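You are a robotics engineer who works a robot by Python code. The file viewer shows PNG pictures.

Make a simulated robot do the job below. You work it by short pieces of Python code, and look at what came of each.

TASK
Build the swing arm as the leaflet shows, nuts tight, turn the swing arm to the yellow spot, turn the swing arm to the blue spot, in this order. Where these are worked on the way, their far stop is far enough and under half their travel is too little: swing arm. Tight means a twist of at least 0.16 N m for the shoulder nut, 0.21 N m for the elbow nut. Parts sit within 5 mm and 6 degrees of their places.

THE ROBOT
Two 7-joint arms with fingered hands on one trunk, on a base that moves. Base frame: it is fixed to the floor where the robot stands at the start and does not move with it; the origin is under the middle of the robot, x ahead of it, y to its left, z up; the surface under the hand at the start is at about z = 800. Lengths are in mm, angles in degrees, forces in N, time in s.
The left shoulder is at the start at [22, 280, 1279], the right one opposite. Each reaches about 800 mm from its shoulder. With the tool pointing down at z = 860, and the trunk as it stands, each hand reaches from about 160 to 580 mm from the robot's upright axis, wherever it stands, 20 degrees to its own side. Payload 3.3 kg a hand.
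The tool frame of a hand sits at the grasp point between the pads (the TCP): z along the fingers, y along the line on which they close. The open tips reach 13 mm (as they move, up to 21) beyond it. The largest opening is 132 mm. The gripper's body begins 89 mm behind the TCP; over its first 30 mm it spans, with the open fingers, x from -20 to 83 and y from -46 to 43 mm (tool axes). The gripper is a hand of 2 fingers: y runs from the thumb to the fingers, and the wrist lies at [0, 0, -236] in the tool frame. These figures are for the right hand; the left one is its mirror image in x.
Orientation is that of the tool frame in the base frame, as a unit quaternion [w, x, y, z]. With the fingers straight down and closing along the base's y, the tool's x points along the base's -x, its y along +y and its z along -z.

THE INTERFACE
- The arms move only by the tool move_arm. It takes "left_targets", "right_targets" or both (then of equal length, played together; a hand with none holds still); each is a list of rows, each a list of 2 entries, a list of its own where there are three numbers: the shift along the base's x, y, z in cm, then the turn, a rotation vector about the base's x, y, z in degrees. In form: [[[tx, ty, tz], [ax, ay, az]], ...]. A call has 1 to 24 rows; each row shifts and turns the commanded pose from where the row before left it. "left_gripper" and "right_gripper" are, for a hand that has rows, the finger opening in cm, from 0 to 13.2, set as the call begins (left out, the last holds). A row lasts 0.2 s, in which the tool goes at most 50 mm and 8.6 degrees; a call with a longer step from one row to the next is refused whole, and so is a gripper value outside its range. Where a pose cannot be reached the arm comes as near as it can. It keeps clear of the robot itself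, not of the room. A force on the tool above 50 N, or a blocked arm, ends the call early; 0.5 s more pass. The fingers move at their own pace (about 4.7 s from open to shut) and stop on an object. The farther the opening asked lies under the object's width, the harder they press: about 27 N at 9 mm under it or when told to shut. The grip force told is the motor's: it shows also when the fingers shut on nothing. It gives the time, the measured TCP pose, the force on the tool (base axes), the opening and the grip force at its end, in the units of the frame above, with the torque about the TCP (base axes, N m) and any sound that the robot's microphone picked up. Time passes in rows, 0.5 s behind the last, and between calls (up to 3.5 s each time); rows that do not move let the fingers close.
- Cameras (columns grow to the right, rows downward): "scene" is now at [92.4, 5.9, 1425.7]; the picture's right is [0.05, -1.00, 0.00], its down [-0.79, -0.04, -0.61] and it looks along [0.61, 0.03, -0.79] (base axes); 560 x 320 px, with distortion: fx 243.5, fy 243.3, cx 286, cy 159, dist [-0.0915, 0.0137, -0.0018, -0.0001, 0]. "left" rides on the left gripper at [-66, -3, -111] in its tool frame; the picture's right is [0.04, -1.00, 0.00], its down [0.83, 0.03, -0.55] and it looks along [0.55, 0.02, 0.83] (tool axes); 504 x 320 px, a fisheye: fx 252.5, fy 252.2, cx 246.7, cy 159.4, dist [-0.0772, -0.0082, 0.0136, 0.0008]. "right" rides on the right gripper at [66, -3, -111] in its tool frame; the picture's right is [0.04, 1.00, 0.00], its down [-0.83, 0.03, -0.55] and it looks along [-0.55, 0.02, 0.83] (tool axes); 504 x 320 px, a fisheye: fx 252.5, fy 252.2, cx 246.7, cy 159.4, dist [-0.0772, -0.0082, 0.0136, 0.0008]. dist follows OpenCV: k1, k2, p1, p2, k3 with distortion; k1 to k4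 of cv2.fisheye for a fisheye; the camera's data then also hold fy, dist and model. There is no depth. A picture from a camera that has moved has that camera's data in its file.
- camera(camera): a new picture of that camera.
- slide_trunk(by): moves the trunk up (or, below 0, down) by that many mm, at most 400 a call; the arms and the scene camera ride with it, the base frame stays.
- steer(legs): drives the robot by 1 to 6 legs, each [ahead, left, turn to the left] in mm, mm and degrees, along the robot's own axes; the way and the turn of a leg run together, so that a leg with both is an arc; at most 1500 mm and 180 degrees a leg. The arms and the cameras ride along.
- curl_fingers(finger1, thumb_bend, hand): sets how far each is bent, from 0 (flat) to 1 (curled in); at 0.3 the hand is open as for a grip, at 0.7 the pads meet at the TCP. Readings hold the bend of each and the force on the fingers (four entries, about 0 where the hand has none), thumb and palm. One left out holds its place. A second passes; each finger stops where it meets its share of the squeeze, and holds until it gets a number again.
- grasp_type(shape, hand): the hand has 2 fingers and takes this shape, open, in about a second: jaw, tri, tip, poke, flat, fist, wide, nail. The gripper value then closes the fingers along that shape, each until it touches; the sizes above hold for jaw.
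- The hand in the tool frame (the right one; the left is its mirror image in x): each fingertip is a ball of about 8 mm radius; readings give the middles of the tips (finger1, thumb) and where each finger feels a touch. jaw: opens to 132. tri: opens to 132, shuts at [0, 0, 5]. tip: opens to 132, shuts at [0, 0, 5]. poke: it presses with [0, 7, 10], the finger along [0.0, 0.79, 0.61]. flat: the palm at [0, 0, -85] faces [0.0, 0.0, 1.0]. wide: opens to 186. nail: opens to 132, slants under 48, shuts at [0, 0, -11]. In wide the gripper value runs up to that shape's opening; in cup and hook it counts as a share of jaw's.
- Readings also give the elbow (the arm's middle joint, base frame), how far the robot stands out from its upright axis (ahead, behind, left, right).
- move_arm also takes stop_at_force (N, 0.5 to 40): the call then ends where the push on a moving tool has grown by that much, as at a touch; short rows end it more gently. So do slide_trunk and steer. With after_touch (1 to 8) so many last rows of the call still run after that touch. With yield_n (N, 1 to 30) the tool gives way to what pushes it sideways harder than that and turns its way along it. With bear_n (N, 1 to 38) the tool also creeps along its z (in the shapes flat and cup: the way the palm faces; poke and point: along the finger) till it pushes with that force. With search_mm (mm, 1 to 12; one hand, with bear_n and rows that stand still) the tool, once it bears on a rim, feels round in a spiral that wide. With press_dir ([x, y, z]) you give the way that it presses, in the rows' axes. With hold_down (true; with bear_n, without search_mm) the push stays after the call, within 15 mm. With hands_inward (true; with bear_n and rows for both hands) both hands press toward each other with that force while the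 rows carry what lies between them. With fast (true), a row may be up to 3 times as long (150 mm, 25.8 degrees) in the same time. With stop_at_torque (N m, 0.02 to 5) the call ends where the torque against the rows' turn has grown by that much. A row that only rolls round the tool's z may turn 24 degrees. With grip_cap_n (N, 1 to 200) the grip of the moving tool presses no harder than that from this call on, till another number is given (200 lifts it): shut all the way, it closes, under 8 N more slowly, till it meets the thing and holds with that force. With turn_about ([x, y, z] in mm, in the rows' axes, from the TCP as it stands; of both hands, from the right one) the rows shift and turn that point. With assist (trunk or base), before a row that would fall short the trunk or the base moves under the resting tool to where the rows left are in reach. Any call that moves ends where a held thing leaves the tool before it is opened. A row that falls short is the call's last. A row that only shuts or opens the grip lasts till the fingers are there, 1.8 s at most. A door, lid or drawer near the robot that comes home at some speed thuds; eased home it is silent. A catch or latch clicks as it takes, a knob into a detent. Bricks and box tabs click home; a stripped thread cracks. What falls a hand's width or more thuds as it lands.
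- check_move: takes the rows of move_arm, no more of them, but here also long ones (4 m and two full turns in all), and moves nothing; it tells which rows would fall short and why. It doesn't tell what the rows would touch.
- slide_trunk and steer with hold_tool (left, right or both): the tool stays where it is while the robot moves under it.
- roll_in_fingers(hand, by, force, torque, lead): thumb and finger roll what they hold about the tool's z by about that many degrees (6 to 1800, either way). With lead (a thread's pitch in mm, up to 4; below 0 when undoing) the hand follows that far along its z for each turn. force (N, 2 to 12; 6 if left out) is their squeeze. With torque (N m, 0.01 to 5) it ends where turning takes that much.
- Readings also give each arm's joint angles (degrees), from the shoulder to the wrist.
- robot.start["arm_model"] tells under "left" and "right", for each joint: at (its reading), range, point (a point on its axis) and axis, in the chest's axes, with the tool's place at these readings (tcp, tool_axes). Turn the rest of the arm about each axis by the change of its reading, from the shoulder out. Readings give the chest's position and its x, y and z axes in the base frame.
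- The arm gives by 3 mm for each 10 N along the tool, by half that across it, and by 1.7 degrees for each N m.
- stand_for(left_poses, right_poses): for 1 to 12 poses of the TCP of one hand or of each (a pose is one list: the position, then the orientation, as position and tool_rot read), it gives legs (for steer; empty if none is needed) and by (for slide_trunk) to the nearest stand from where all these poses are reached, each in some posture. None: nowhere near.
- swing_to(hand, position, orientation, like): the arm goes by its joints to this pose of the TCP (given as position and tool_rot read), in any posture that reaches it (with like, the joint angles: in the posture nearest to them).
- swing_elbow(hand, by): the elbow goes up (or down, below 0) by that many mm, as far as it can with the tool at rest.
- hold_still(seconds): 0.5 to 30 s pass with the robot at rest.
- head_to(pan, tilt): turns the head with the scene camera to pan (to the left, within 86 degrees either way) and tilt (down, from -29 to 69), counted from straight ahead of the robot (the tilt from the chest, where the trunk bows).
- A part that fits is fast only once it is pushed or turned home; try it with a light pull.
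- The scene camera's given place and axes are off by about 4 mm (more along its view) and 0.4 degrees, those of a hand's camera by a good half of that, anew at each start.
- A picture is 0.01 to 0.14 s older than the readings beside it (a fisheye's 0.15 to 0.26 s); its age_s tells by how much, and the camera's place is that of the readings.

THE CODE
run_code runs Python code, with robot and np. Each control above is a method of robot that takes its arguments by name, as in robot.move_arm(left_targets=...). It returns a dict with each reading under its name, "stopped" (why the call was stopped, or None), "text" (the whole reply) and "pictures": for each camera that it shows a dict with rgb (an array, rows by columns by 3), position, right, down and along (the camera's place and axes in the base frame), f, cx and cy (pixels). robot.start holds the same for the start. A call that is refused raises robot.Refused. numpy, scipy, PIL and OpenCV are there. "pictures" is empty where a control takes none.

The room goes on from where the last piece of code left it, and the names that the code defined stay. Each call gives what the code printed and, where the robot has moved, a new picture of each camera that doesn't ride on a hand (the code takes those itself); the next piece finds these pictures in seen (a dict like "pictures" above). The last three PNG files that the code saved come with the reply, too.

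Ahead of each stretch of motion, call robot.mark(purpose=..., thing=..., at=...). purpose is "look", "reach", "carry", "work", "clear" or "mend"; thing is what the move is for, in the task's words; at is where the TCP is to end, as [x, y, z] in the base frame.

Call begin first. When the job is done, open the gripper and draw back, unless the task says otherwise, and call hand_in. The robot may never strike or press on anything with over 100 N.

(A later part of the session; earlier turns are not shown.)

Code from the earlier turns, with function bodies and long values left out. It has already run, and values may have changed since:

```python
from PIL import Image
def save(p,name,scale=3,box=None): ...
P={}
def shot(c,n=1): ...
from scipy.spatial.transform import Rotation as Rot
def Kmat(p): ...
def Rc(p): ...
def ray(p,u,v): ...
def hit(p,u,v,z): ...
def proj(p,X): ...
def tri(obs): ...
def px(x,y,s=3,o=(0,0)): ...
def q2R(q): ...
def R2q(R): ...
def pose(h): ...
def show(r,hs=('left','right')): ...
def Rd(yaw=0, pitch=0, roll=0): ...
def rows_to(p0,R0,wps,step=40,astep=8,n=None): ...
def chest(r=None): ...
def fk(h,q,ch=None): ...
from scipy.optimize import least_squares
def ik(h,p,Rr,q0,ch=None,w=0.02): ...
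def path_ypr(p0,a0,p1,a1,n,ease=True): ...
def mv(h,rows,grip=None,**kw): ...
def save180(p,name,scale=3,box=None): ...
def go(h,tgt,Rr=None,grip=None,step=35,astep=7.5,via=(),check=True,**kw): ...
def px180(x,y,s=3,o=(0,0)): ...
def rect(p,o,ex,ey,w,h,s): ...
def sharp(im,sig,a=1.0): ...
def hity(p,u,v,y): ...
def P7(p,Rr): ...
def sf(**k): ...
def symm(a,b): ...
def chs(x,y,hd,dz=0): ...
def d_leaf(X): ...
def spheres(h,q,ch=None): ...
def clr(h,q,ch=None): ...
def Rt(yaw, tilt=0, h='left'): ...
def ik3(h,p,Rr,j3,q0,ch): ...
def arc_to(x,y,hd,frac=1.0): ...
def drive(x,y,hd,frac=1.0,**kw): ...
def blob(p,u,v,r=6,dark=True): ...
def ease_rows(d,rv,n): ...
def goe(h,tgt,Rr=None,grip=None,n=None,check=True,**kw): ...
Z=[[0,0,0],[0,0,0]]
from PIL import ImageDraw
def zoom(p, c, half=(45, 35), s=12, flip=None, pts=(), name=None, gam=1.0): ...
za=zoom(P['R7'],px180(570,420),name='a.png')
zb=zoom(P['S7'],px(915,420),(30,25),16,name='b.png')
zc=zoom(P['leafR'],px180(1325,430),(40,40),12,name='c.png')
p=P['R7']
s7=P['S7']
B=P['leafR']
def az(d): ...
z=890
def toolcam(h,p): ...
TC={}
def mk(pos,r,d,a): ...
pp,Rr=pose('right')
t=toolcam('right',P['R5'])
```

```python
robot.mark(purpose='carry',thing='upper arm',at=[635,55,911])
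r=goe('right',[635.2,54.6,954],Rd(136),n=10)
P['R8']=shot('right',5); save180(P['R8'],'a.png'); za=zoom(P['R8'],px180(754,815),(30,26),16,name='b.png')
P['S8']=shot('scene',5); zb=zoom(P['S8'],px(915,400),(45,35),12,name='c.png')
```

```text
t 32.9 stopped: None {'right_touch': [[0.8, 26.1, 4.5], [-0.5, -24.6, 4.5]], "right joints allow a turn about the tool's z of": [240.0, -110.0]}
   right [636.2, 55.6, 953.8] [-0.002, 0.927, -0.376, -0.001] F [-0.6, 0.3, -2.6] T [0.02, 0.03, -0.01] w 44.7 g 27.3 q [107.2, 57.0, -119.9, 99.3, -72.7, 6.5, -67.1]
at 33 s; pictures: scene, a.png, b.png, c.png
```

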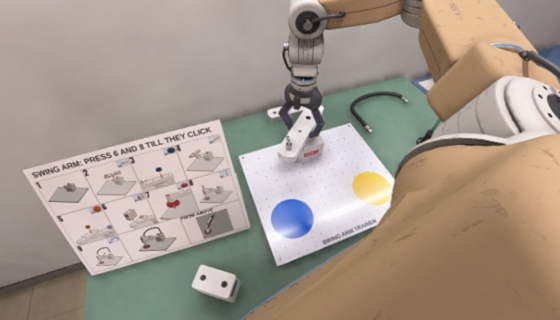

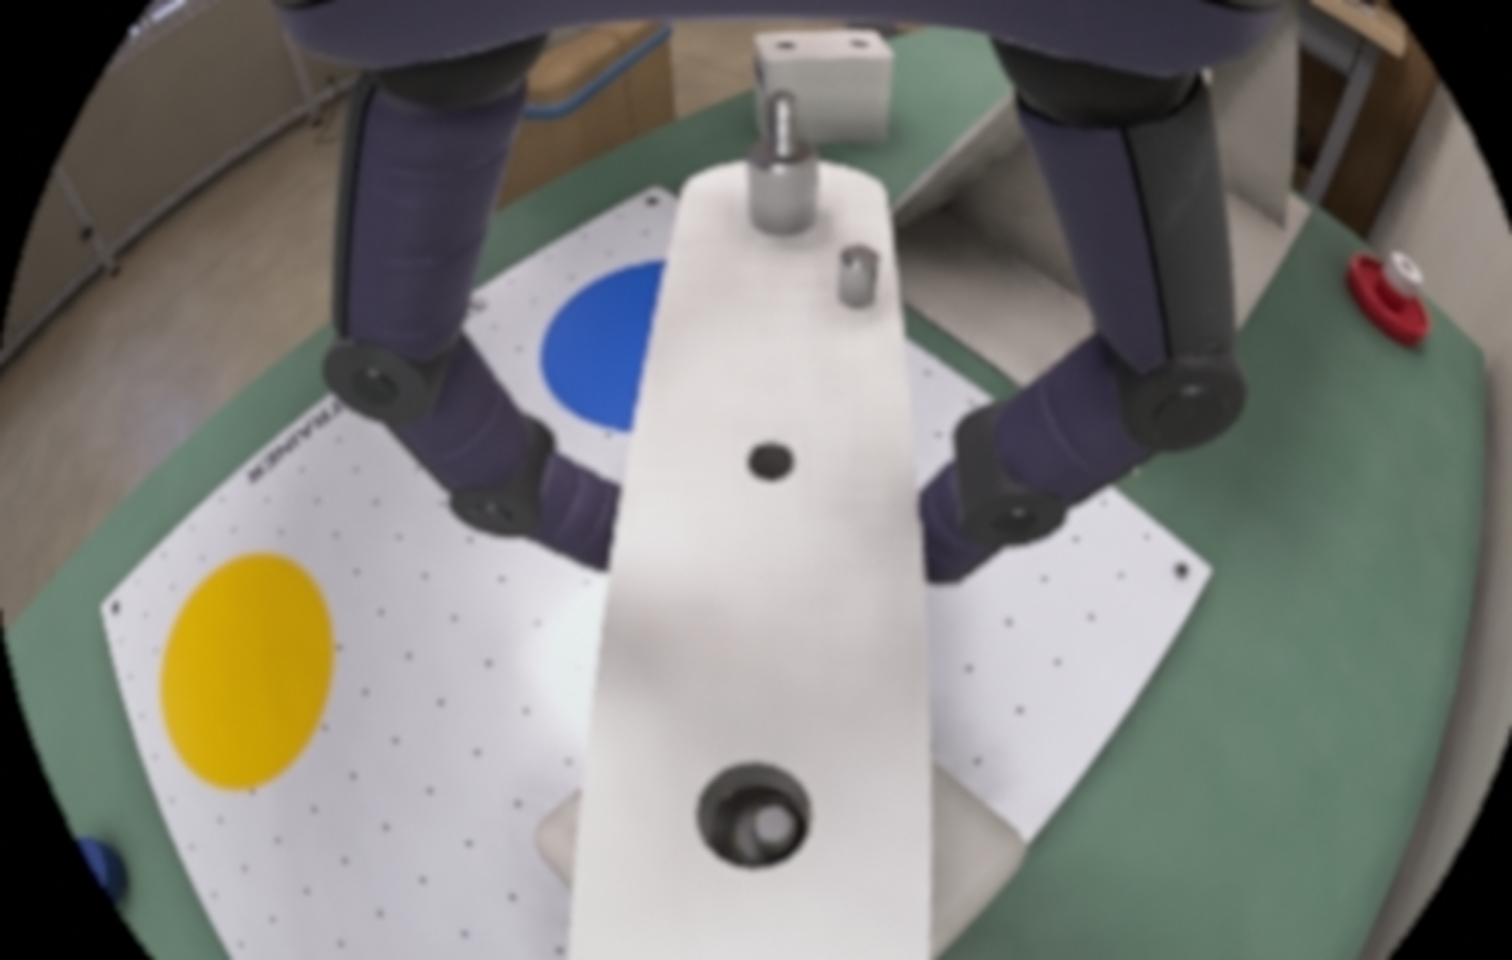

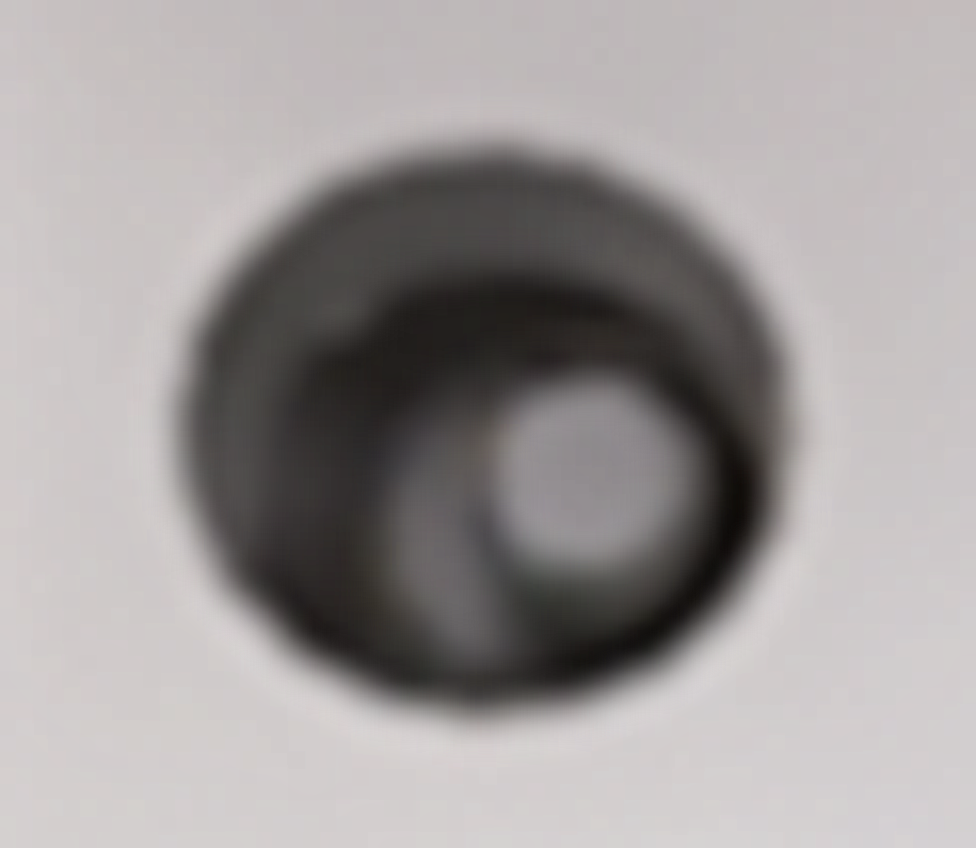

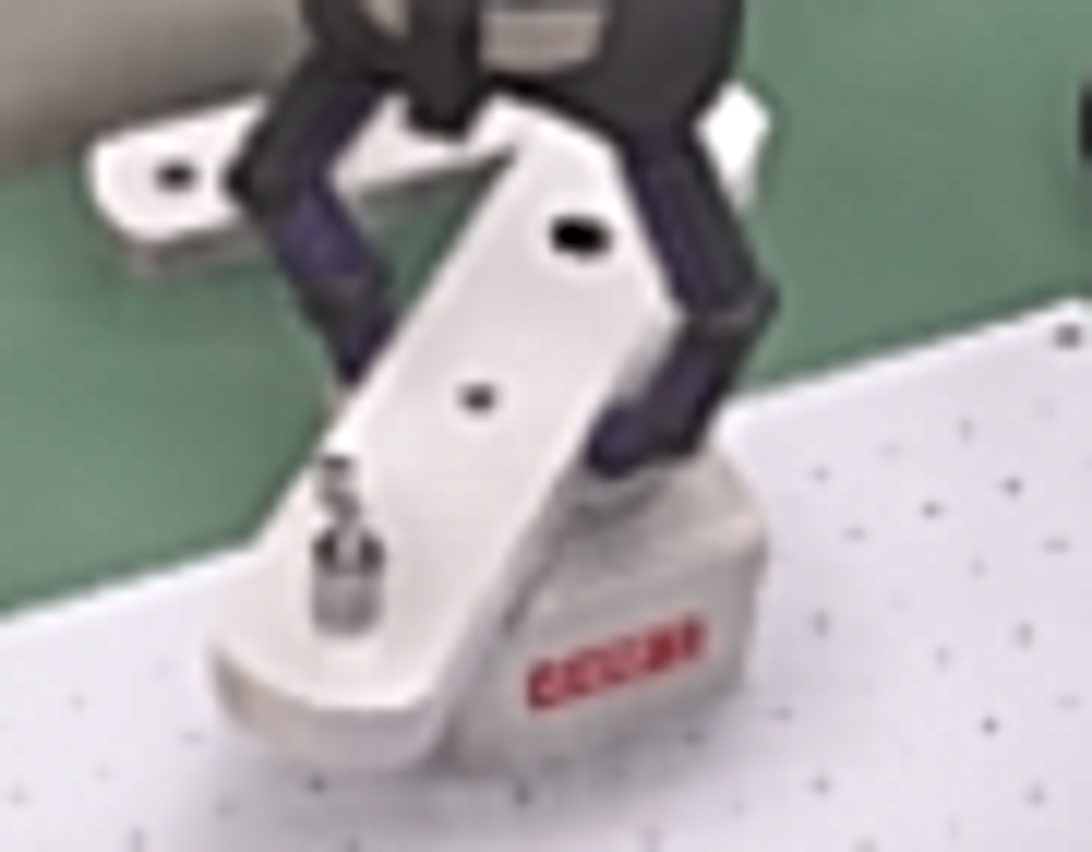

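```python
t=toolcam('right',P['R8']); pp,Rr=pose('right')
hc=hit(t,*za(485,432),-5.5); sc=hit(t,*za(597,470),22); d=Rr.apply(sc-hc); print(hc,sc,d)
def rel(h,d,rv=(0,0,0),n=3,grip=None,**kw): return mv(h,ease_rows(d,rv,n),grip,**kw)
r=mv('right',[[[d[0]/20,d[1]/20,-.2],[0,0,0]]]*2+[[[0,0,-.45],[0,0,0]]]*3,stop_at_force=4)
P['R9']=shot('right',5); za=zoom(P['R9'],px180(754,815),(30,26),16,name='b.png',gam=.7)
```

```text
[51.273 -0.184 -5.5  ] [48.782 -3.18  22.   ] [  0.29    4.007 -27.483]
t 34.6 stopped: None {'right_touch': [[0.2, 26.1, 5.3], [0.0, -23.4, 3.7]], "right joints allow a turn about the tool's z of": [240.0, -110.0]}
   right [637.3, 58.4, 936.2] [-0.002, 0.927, -0.376, -0.001] F [-0.5, 0.6, -1.6] T [0.01, 0.01, -0.04] w 44.7 g 27.5 q [104.2, 56.0, -120.1, 97.8, -70.2, 5.1, -67.3]
at 35 s; pictures: scene, b.png
```

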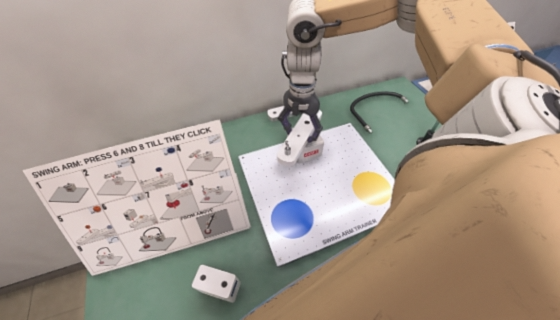

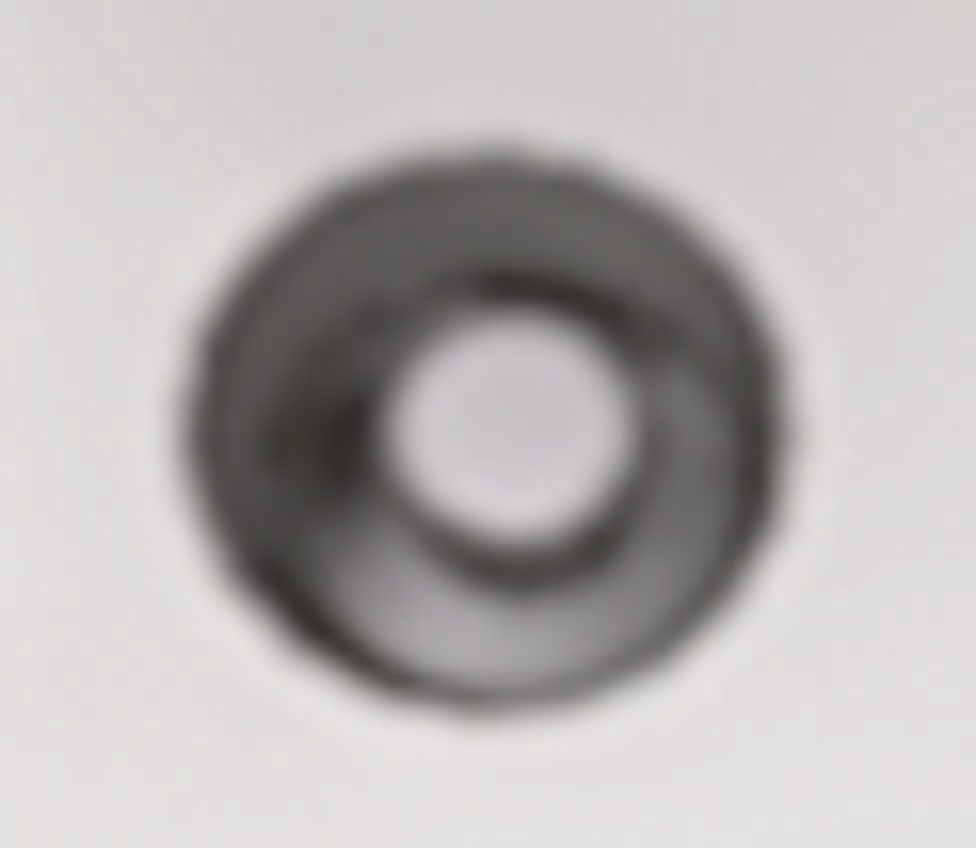

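```python
t=toolcam('right',P['R9']); pp,Rr=pose('right')
sc=hit(t,*za(511,425),3); d=Rr.apply(sc-hc); print(hc,sc,d)
r=mv('right',[[[d[0]/10,d[1]/10,-.05],[0,0,0]]]+[[[0,0,-.2],[0,0,0]]]*14,stop_at_force=3)
P['R10']=shot('right',5); save180(P['R10'],'a.png'); za=zoom(P['R10'],px180(754,815),(30,26),16,name='b.png',gam=.7)
```

```text
[51.273 -0.184 -5.5  ] [49.888 -0.681  3.   ] [-0.65   1.359 -8.494]
t 36.8 stopped: stopped in row 8 (right hand): the force on the tool changed by as much as was asked; the commanded pose now lies on the row's line, as far along as the tool got {'right_touch': [[-0.3, 25.9, 5.5], [0.0, -24.8, 3.8]], "right joints allow a turn about the tool's z of": [240.0, -110.0], 'stopped in row 8 (right hand)': "the force on the tool changed by as much as was asked; the commanded pose now lies on the row's line, as far along as the tool got"}
   right [636.5, 59.2, 924.0] [-0.002, 0.927, -0.375, -0.001] F [0.2, 0.8, -1.5] T [0.0, 0.0, 0.0] w 44.7 g 26.4 q [102.5, 55.9, -120.2, 97.5, -68.8, 4.1, -67.5]
at 37 s; pictures: scene, a.png, b.png
```

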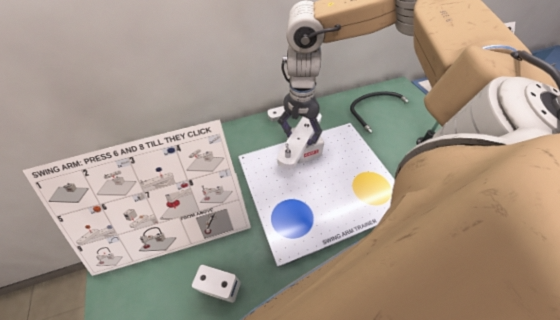

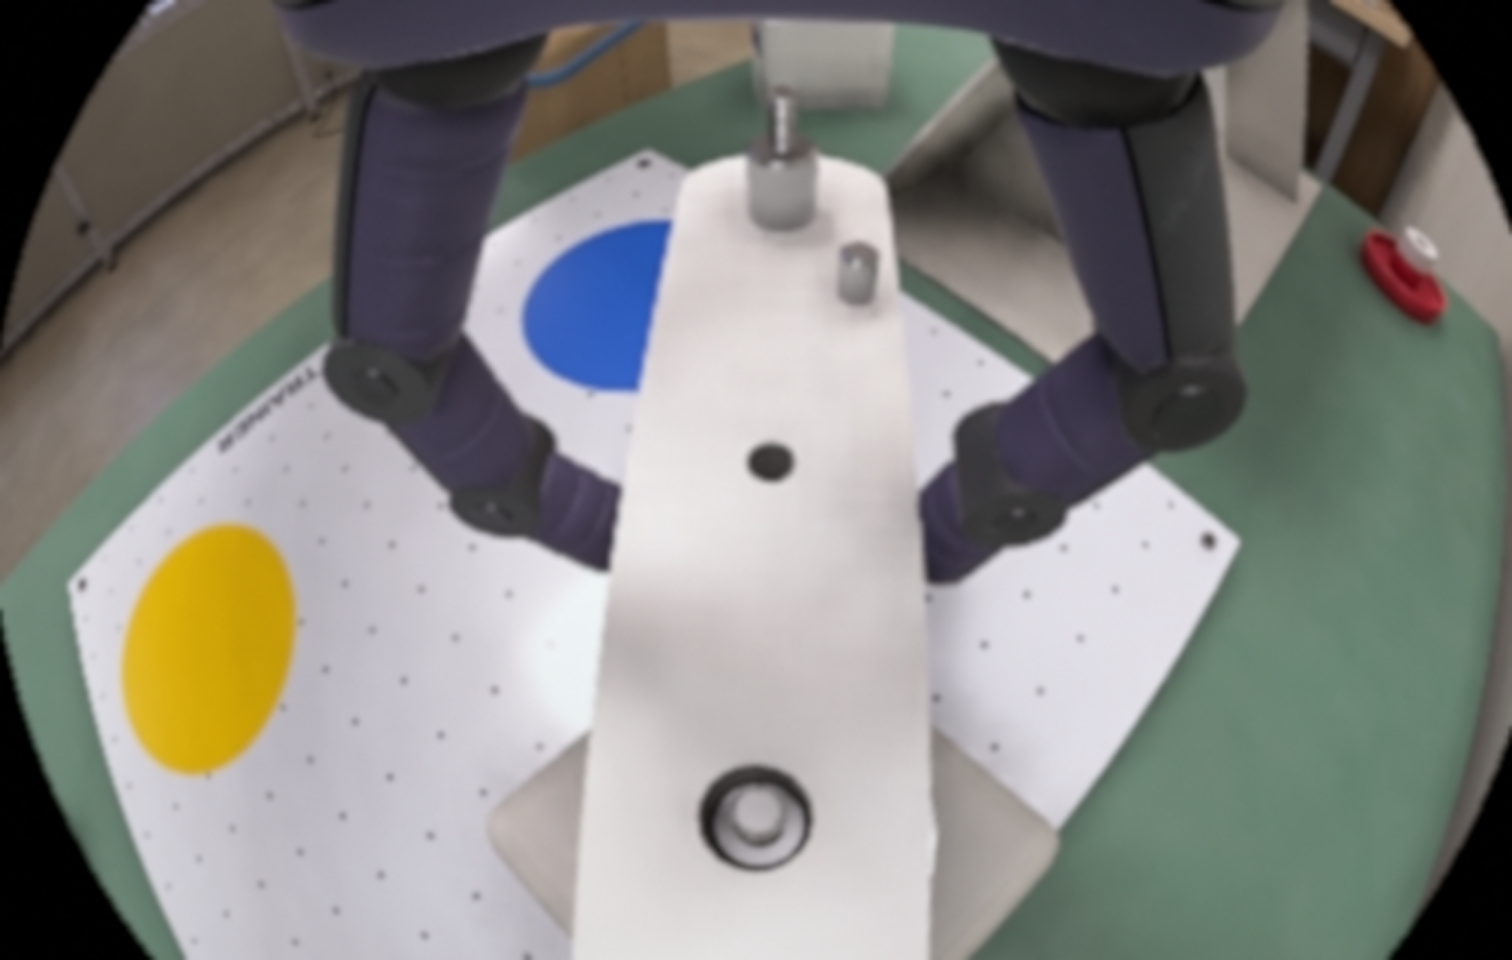

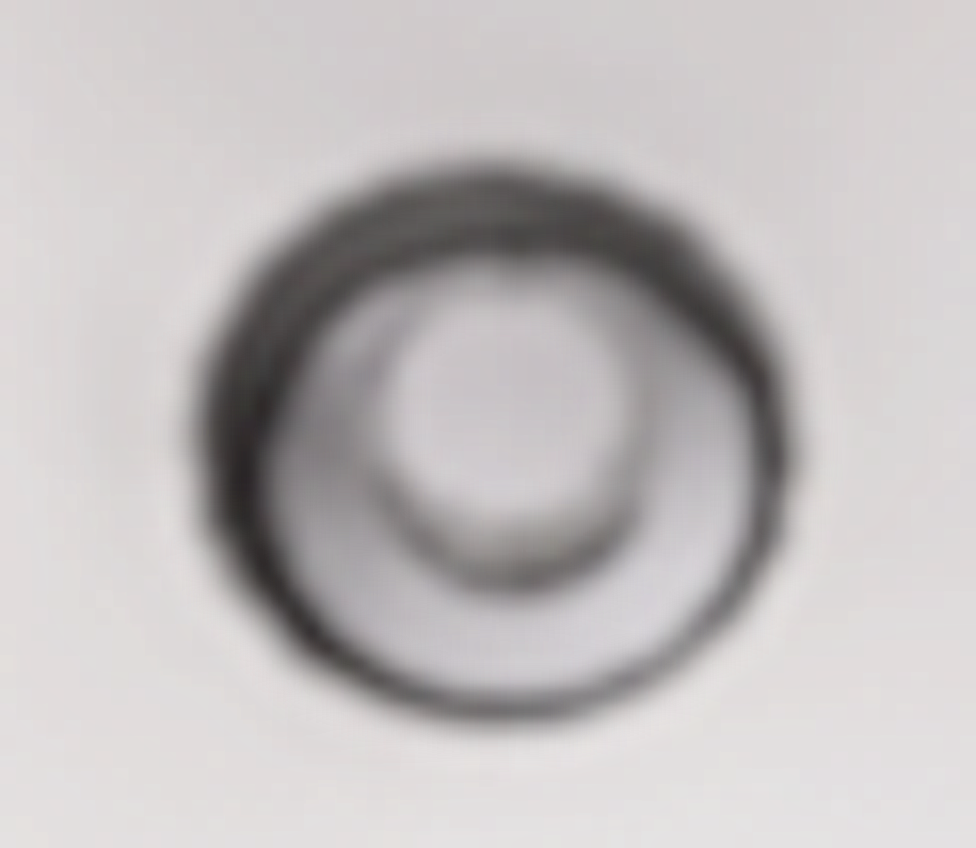

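```python
from scipy import ndimage as ndi
def dots(p,thr=3.0):
    g=p['rgb'].astype(float).mean(2); bg=ndi.median_filter(g,9); d=ndi.gaussian_filter(bg-g,0.8)
    flat=(ndi.maximum_filter(bg,7)-ndi.minimum_filter(bg,7)<22)&(bg>130)
    m=(d==ndi.maximum_filter(d,5))&(d>thr)&flat; out=[]
    for v,u in zip(*np.nonzero(m)):
        if 3<=v<g.shape[0]-3 and 3<=u<g.shape[1]-3:
            w=np.clip(d[v-2:v+3,u-2:u+3]-0.3*d[v,u],0,None); V,U=np.mgrid[v-2:v+3,u-2:u+3]
            out.append([(w*U).sum()/w.sum(),(w*V).sum()/w.sum(),d[v,u]])
    return np.array(out)
BA=np.radians(3.4); BC=np.array([551.,12.,804.]); BX=np.array([np.cos(BA),np.sin(BA),0]); BY=np.array([-np.sin(BA),np.cos(BA),0])
im=Image.new('RGB',(1380,1200),'white'); dr=ImageDraw.Draw(im); DD={}
for k,col in [('R7','red'),('R8','green'),('R10','blue'),('leafR','orange'),('S7','black')]:
    p=P[k]; D=dots(p); X=np.array([hit(p,u,v,804) for u,v,_ in D])-BC; b=np.c_[X@BX,X@BY]; ok=(abs(b[:,0])<190)&(abs(b[:,1])<215); b=b[ok]; DD[k]=b
    for x,y in b: dr.ellipse((690-3*y-3,600-3*x-3,690-3*y+3,600-3*x+3),fill=col)
    ps=np.arange(20,30,.02)
    for j in (0,1):
        F=np.array([np.exp(2j*np.pi*b[:,j]/q).mean() for q in ps]); i=abs(F).argmax(); print(k,j,len(b),round(ps[i],2),round(abs(F[i]),2),round(np.angle(F[i])/2/np.pi*ps[i],1))
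im.save('a.png')
```

```text
R7 0 78 25.52 0.93 -5.3
R7 1 78 25.62 0.96 6.6
R8 0 77 25.74 0.91 -4.7
R8 1 77 25.78 0.9 4.8
R10 0 80 25.9 0.9 -6.3
R10 1 80 25.88 0.89 5.3
leafR 0 84 25.96 0.91 -1.2
leafR 1 84 26.1 0.91 -8.4
S7 0 104 25.22 0.91 -3.4
S7 1 104 25.26 0.94 -4.4
at 37 s; pictures: a.png
```

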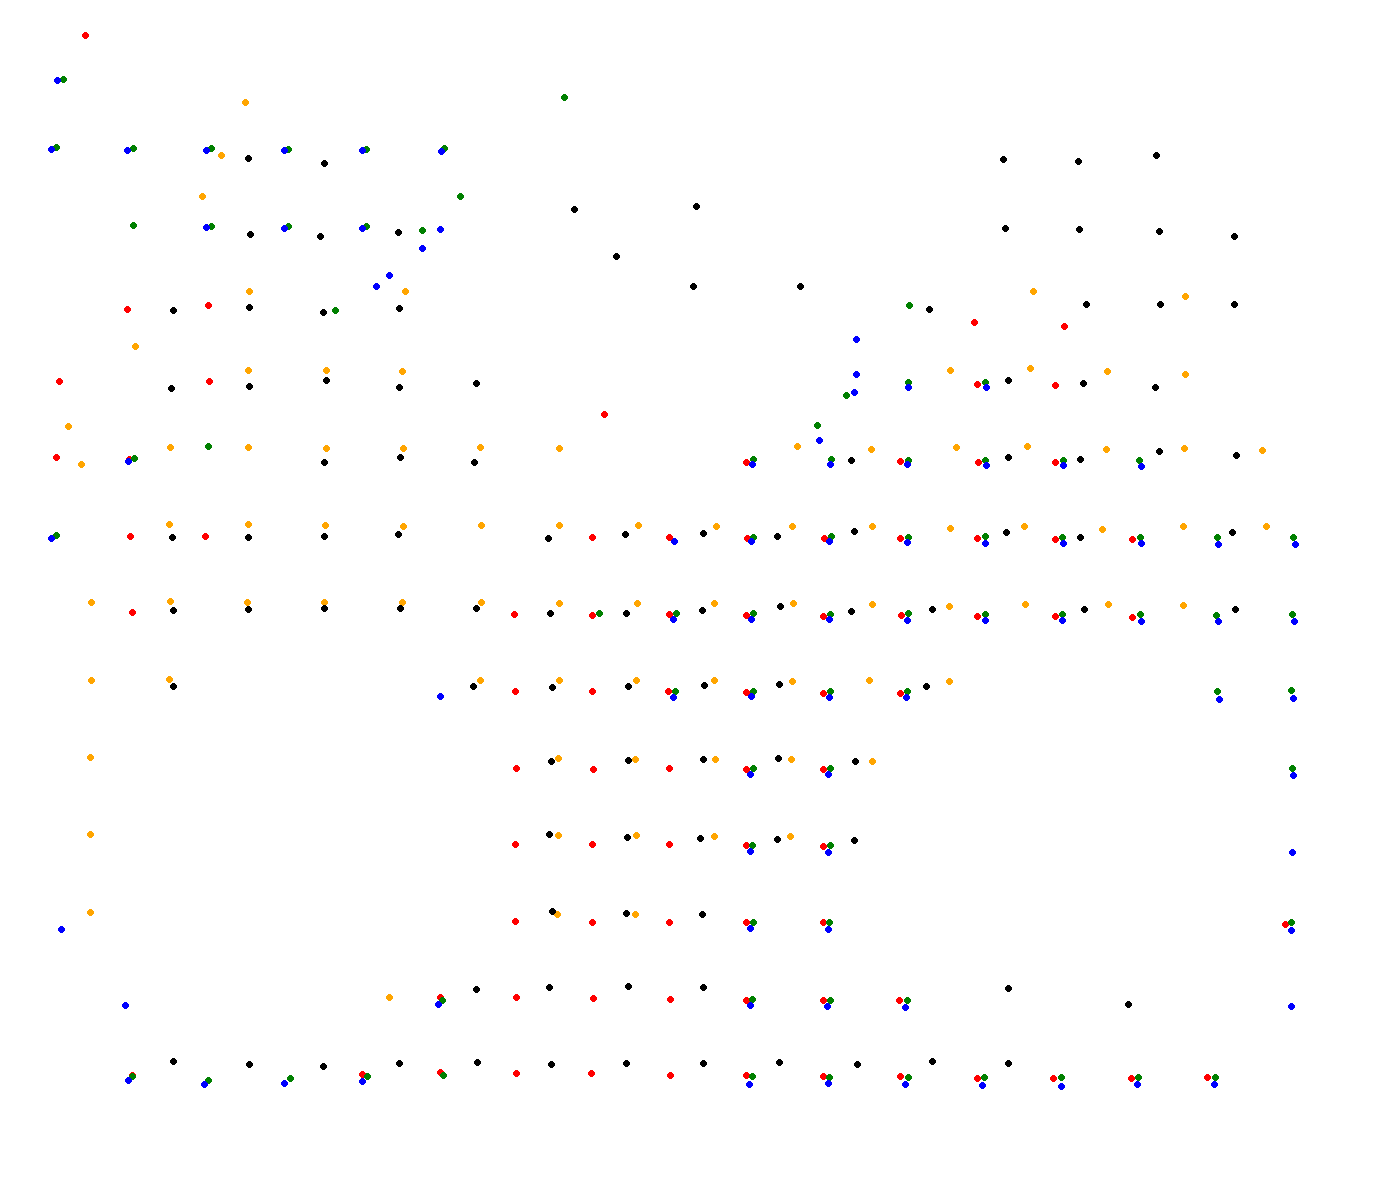

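```python
B0=BC+(-2)*BX+4*BY; B0[2]=812
def setpose(p,pos,M):
    q=dict(p); q.update(position=np.array(pos),right=M[:,0],down=M[:,1],along=M[:,2]); return q
def reg(p,shift=(0,0),verbose=True,thr=3.0):
    D=dots(p,thr)[:,:2]; X=np.array([hit(p,u,v,812) for u,v in D])-B0; b=np.c_[X@BX,X@BY]+shift
    dn=np.array([ray(p,u,v)[2] for u,v in D])
    ok=(abs(b[:,0])<165)&(abs(b[:,1])<212)&(dn<-.2); D=D[ok]; b=b[ok]
    ph=np.array([np.angle(np.exp(2j*np.pi*b[:,j]/25).mean())/2/np.pi*25 for j in (0,1)])
    U,_,V=np.linalg.svd(Rc(p)); M0=U@V
    x=np.r_[(shift[0]-ph[0])*BX+(shift[1]-ph[1])*BY,0,0,0]
    def cam(x): return setpose(p,p['position']+x[:3],Rot.from_rotvec(np.radians(x[3:])).as_matrix()@M0)
    for tol in (8,5,3):
        X=np.array([hit(cam(x),u,v,812) for u,v in D])-B0; b=np.c_[X@BX,X@BY]; ij=np.round(b/25); ok=np.linalg.norm(b-25*ij,axis=1)<tol
        W=B0+25*ij[ok,:1]*BX+25*ij[ok,1:]*BY
        s=least_squares(lambda x:np.r_[(proj(cam(x),W)-D[ok]).ravel(),x[3:]*.2,x[2]*.03],x,loss='soft_l1',f_scale=.3); x=s.x
    if verbose: print('reg n',ok.sum(),'res',round(float(np.median(abs(s.fun[:-4]))),2),'dpos',x[:3].round(1),'drot',x[3:].round(2))
    return cam(x)
G={k:reg(P[k]) for k in ['R7','R8','R9','R10','leafR','S7','S8']}
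za7=zoom(P['R7'],px180(570,420)); zb7=zoom(P['S7'],px(915,420),(30,25),16); zc7=zoom(P['leafR'],px180(1325,430),(40,40),12)
p=G['R7'];s7=G['S7'];B=G['leafR']
st=tri([(p,*za7(702,515)),(B,*zc7(540,140)),(G['R8'],*za(597,470)),(G['R9'],*za(511,425)),(G['R10'],*za(507,400))]);print('stud top',st)
pt=tri([(p,*za7(362,225)),(B,*zc7(508,418))]);print('pin top',pt)
pb=tri([(p,*za7(390,288)),(B,*zc7(497,490))]);print('pin base',pb)
print('corner',tri([(p,*za7(473,108)),(B,*zc7(378,485))]))
print('lever az',az(pt[0]-st[0]),az(pb[0]-st[0]),np.linalg.norm((pt[0]-st[0])[:2]),'edge',az(hit(p,*za7(500,135),900)-hit(p,*za7(750,400),900)))
q=G['R10']; ph=blob(q,*px180(771,461),12)
a=hit(q,*za(497,443),928.5); b=hit(q,*ph,930); c=hit(q,*px180(781,215),932); print(a,b,c,az(b-a),az(c-a),np.linalg.norm(b-a))
```

```text
reg n 74 res 0.07 dpos [-0.3 -0.3 -0.7] drot [0.19 0.24 0.1 ]
reg n 69 res 0.07 dpos [-0.9  0.7 -0.3] drot [-0.15  0.15  0.13]
reg n 70 res 0.06 dpos [-0.6  0.1 -1.1] drot [-0.12  0.22  0.18]
reg n 71 res 0.07 dpos [ 0.5 -0.  -1.2] drot [-0.1   0.29  0.25]
reg n 77 res 0.06 dpos [ 3.3 -1.5  1.3] drot [0.19 0.03 0.28]
reg n 98 res 0.12 dpos [0.4 1.9 2.1] drot [ 0.39 -0.32  0.05]
reg n 89 res 0.11 dpos [0.2 1.9 1.8] drot [ 0.38 -0.34  0.07]
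stud top (array([673.3,  22.8, 932.2]), [array([-0.8,  3.5]), array([-0.3, -0.9]), array([ 0.9, -1. ]), array([ 0.4, -1. ]), array([ 0.8, -1.3])])
pin top (array([630.6,  63. , 909.9]), [array([-0.5,  0.3]), array([-0.3, -0.2])])
pin base (array([629.8,  63.4, 900.5]), [array([ 0.3, -0.2]), array([0.2, 0.1])])
corner (array([631.5,  85.7, 899.9]), [array([-0.2,  0.1]), array([-0.1, -0.1])])
lever az 136.72733474317485 136.97493401088198 58.6458012137271 edge 136.10049124311638
[673.416  22.767 928.5  ] [629.951  64.05  930.   ] [579.934 111.607 932.   ] 136.4746724547369 136.458377083888 59.96482155756015
at 37 s; pictures: none, as the robot has not moved
```

```python
pp,Rr=pose('right'); ta=list(map(float,Rr.apply([51.2,0,8])))
ax=np.array([-.688,-.725,0])
d=np.cross([0,0,np.radians(.45)],-np.array(ta))
rows=[[list(map(float,d/20)),list(map(float,ax*.75+[0,0,.225]))]]*2+[Z]*8
r=mv('right',rows,bear_n=3)
P['R11']=shot('right',5); save180(P['R11'],'a.png')
```

```text
t 39.0 stopped: None {'left_mean force': [0.16, -0.05, 0.1], 'right_mean force': [0.1, 0.63, -2.35], 'right_touch': [[-0.3, 27.0, 4.7], [-0.4, -23.7, 3.7]], "right joints allow a turn about the tool's z of": [240.0, -110.0]}
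   right [635.6, 58.2, 916.6] [0.003, 0.929, -0.37, 0.011] F [-0.6, 0.8, -2.0] T [0.02, 0.03, 0.04] w 44.7 g 26.9 q [101.1, 55.2, -120.5, 98.0, -67.9, 1.7, -66.9]
at 39 s; pictures: scene, a.png
```

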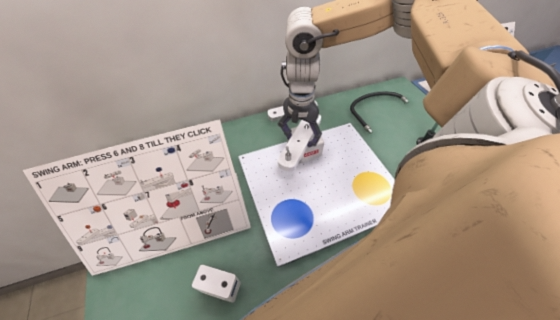

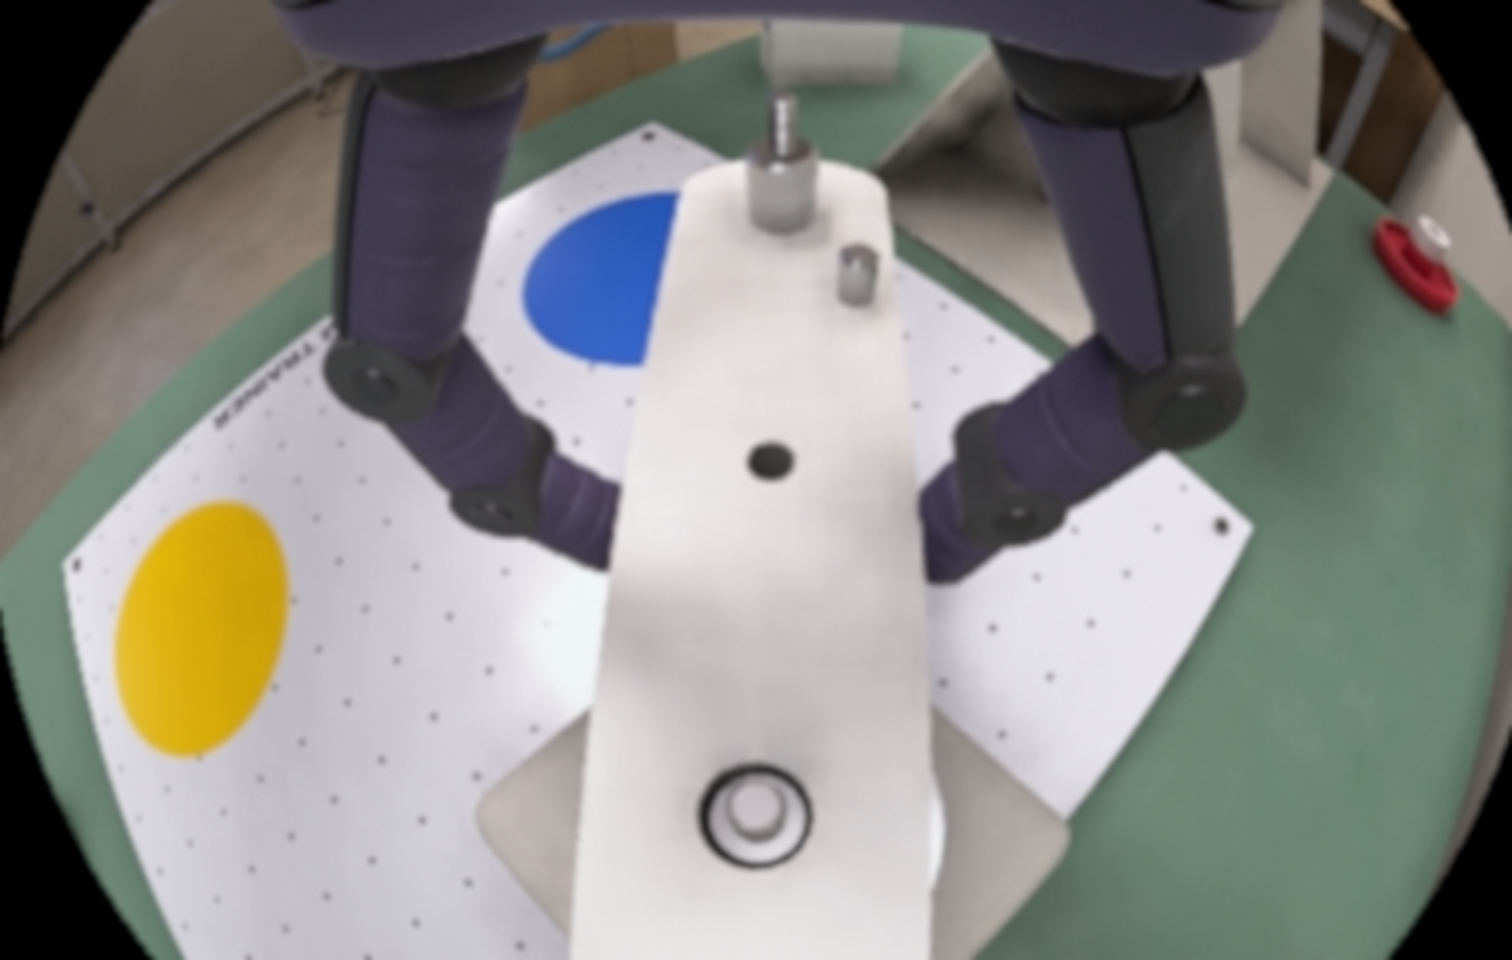

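```python
rows=[[[0,0,-.1],list(map(float,-ax*.35))]]*2+[[[0,0,-.1],[0,0,0]]]*6
r=mv('right',rows,stop_at_force=6)
P['R12']=shot('right',5); save180(P['R12'],'a.png'); G['R12']=q=reg(P['R12'])
ph=blob(q,*px180(771,461),12)
for z in (916,918,920):
    a=hit(q,*px180(755,815),z); b=hit(q,*ph,z); print(z,a,b,np.linalg.norm(b-a))
```

```text
t 40.4 stopped: stopped in row 4 (right hand): the force on the tool changed by as much as was asked; the commanded pose now lies on the row's line, as far along as the tool got {'right_touch': [[-0.1, 26.2, 4.8], [-0.1, -24.1, 4.7]], "right joints allow a turn about the tool's z of": [240.0, -110.0], 'stopped in row 4 (right hand)': "the force on the tool changed by as much as was asked; the commanded pose now lies on the row's line, as far along as the tool got"}
   right [636.1, 58.3, 914.5] [0.005, 0.929, -0.37, 0.006] F [0.7, -1.2, -0.6] T [-0.01, 0.02, -0.03] w 44.7 g 27.1 q [100.7, 54.7, -120.5, 96.9, -67.8, 2.5, -67.5]
reg n 68 res 0.07 dpos [-0.2  0.6 -1.7] drot [-0.11  0.2   0.18]
916 [673.134  23.673 916.   ] [628.147  65.527 916.   ] 61.44609080433771
918 [673.359  23.553 918.   ] [629.19   64.646 918.   ] 60.32938902508872
920 [673.585  23.432 920.   ] [630.234  63.766 920.   ] 59.21268724583965
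at 40 s; pictures: scene, a.png
```

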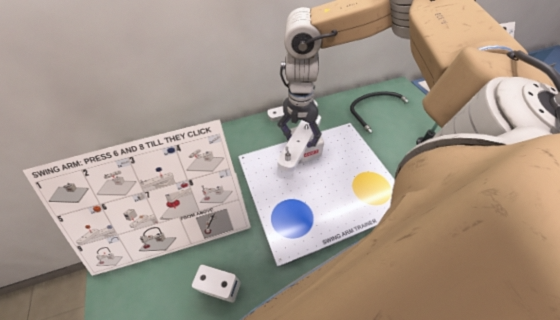

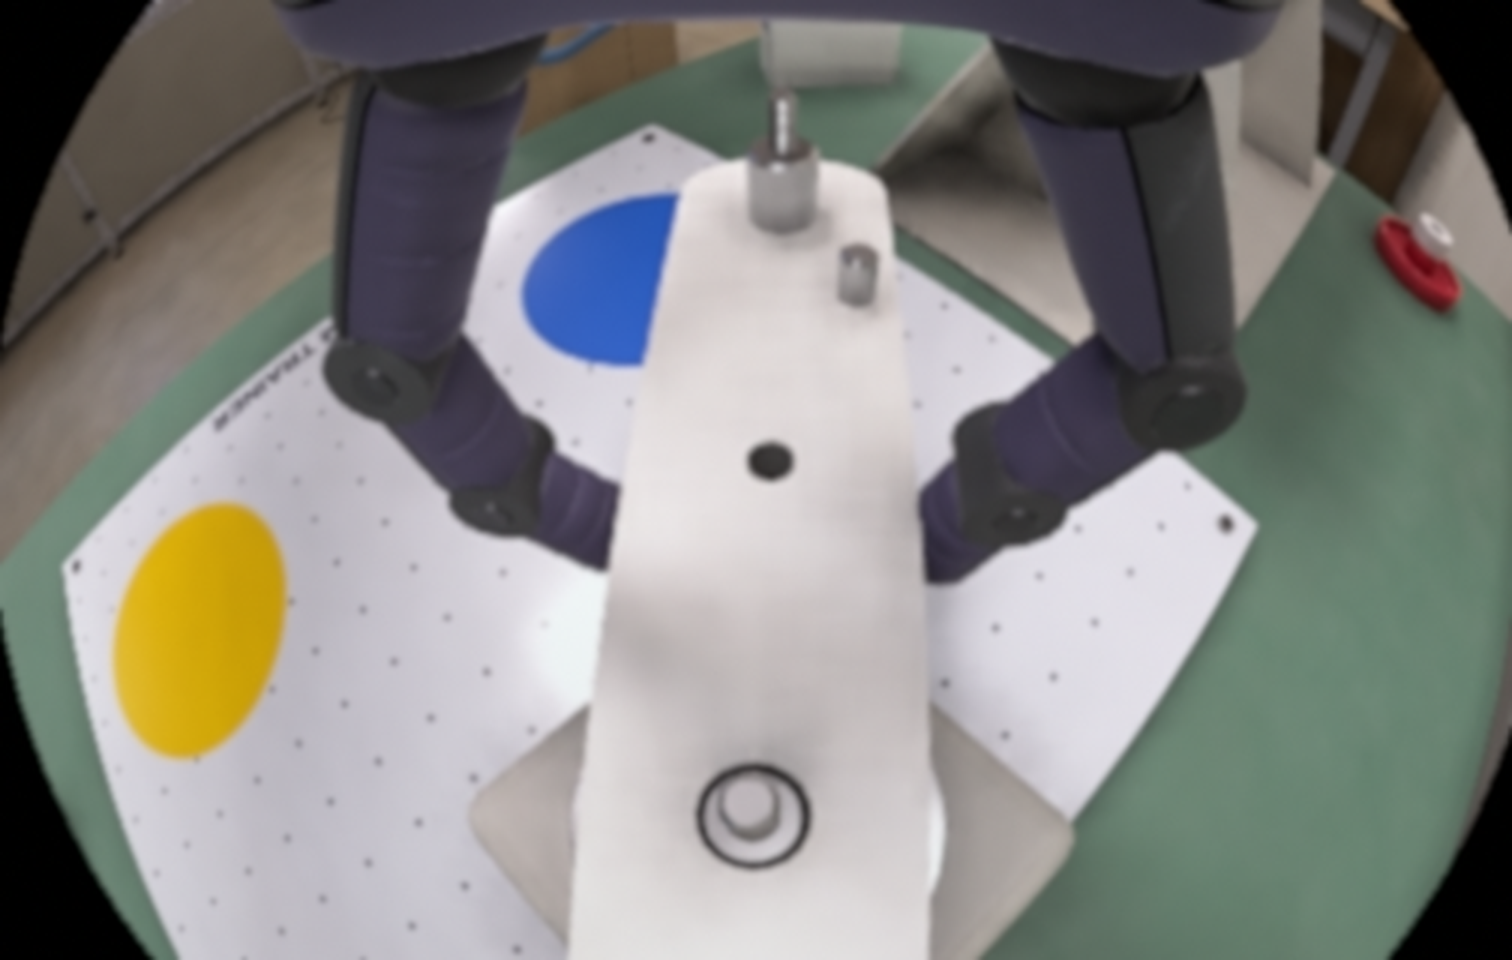

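```python
g=reg(P['Lpark']); g2=reg(P['Rmid']); g0=reg(P['right0']); gs=reg(P['scene0'])
G.update(Lpark=g,Rmid=g2,right0=g0,scene0=gs)
nb=tri([(g,*px180(1409,425)),(g2,*px180(1364,847)),(g0,*px(423,415)),(gs,*px(1155,527))]); print(nb)
robot.mark(purpose='clear',thing='upper arm',at=[630,45,975])
r=show(robot.grasp_type(shape='tip',hand='right'),'right'); print(r['right_fingertips'])
robot.mark(purpose='reach',thing='shoulder nut',at=[510,-272,815])
r=go('right',[510,-272,885],Rd(70),grip=52,via=[([632,48,965],Rd(135)),([575,-120,965],Rd(100))],step=30)
print(r['right_fingertips'])
P['N1']=shot('right',5); save180(P['N1'],'a.png'); G['N1']=reg(P['N1'])
```

```text
reg n 33 res 0.16 dpos [ 1.6 -0.5  1.8] drot [ 0.03 -0.38  0.19]
reg n 63 res 0.13 dpos [ 0.3 -3.5  2.3] drot [0.48 0.19 0.21]
reg n 52 res 0.18 dpos [ 0.3 -0.2  0.1] drot [0.19 0.02 0.31]
reg n 76 res 0.1 dpos [-0.3 -0.4  2.7] drot [ 0.64 -0.15  0.11]
(array([ 513.5, -266.6,  816.8]), [array([0.1, 0.6]), array([-0. , -0.1]), array([ 0.1, -0.2]), array([0.1, 0.4])])
t 41.3 stopped: None {}
   right [635.8, 57.8, 912.0] [0.004, 0.929, -0.37, 0.007] F [0.3, -0.8, 0.9] T [0.04, 0.01, -0.01] w 124.6 g 0.1 q [100.6, 54.8, -120.5, 96.9, -67.6, 2.4, -67.6]
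[[-0.1, 71.2, 5.9], [-0.5, -73.1, 6.2]]
NOT MOVED right hand would fall short: row 7, 8, 9, 10, 11, 12, 13, 14, 15 (row 7: joint 3, 5 at its end (1 is at the shoulder); short by 3.0 mm and 0.0 degrees; another posture of the arm reaches the last pose; with assist the robot looks for a place from which the rows are in reach)
right fingertips at the last pose, as now bent (base frame): [[442.0, -245.0, 881.0], [580.0, -296.0, 882.0]]
Traceback (most recent call last):
  File "code35", line 8, in <module>
    r=go('right',[510,-272,885],Rd(70),grip=52,via=[([632,48,965],Rd(135)),([575,-120,965],Rd(100))],step=30)
  File "code8", line 6, in go
    if not c.startswith('every'): print('NOT MOVED',c); raise RuntimeError('short')
                                                        ^^^^^^^^^^^^^^^^^^^^^^^^^^^
RuntimeError: short
at 41 s; pictures: scene
```

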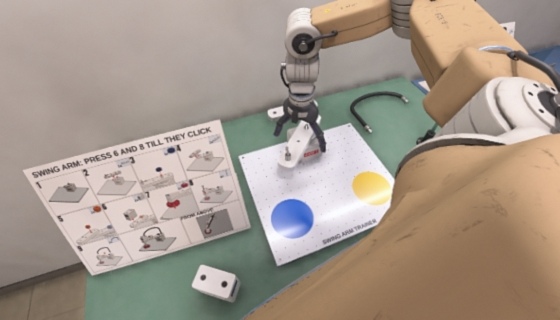

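```python
robot.mark(purpose='clear',thing='upper arm',at=[645,40,968])
r=goe('right',[640,50,968],Rd(132),grip=52,n=4)
robot.mark(purpose='reach',thing='shoulder nut',at=[513,-267,815])
drive(113,235,10)
r=goe('right',[513,-266,870],Rd(70),grip=52)
print(r['right_fingertips'])
P['N1']=shot('right',5); save180(P['N1'],'a.png'); G['N1']=reg(P['N1'])
```

```text
t 43.4 stopped: None {"right joints allow a turn about the tool's z of": [240.0, -110.0]}
   right [640.1, 51.6, 968.9] [-0.001, 0.913, -0.408, 0.0] F [-0.4, 0.1, 1.1] T [-0.01, 0.02, -0.02] w 51.1 g 0.0 q [110.3, 57.1, -120.4, 99.0, -74.7, 8.4, -63.8]
t 44.9 stopped: None {}
   left [341.2, 617.7, 1070.5] [-0.001, 0.996, 0.085, -0.002] F [0.1, -1.4, -0.2] T [-0.01, 0.0, 0.02] w 131.9 g 0.1 q [137.8, 53.2, -125.6, 132.0, -75.5, 22.5, 72.9]
   right [552.6, -117.4, 969.7] [0.0, 0.838, -0.546, -0.001] F [-0.1, 0.2, 0.0] T [0.02, -0.04, 0.01] w 52.1 g 0.0 q [110.3, 57.1, -120.4, 99.0, -74.7, 8.3, -63.8]
   leg [ -6. -15. -18.] base [109.3, 235.6, 10.0] chest [116.9, 235.2, 1276.9]
t 47.1 stopped: None {"right joints allow a turn about the tool's z of": [220.0, -120.0]}
   right [513.9, -265.9, 868.4] [0.0, -0.572, 0.82, 0.0] F [-0.5, -0.2, -0.1] T [-0.02, 0.0, -0.03] w 52.1 g 0.1 q [94.7, 73.5, -122.9, 83.1, -61.3, 4.4, -49.6]
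[[-0.2, 33.7, 5.2], [-0.3, -33.9, 4.8]]
reg n 51 res 0.08 dpos [-0.1  1.  -0.8] drot [0.24 0.11 0.18]
at 47 s; pictures: scene, a.png
```

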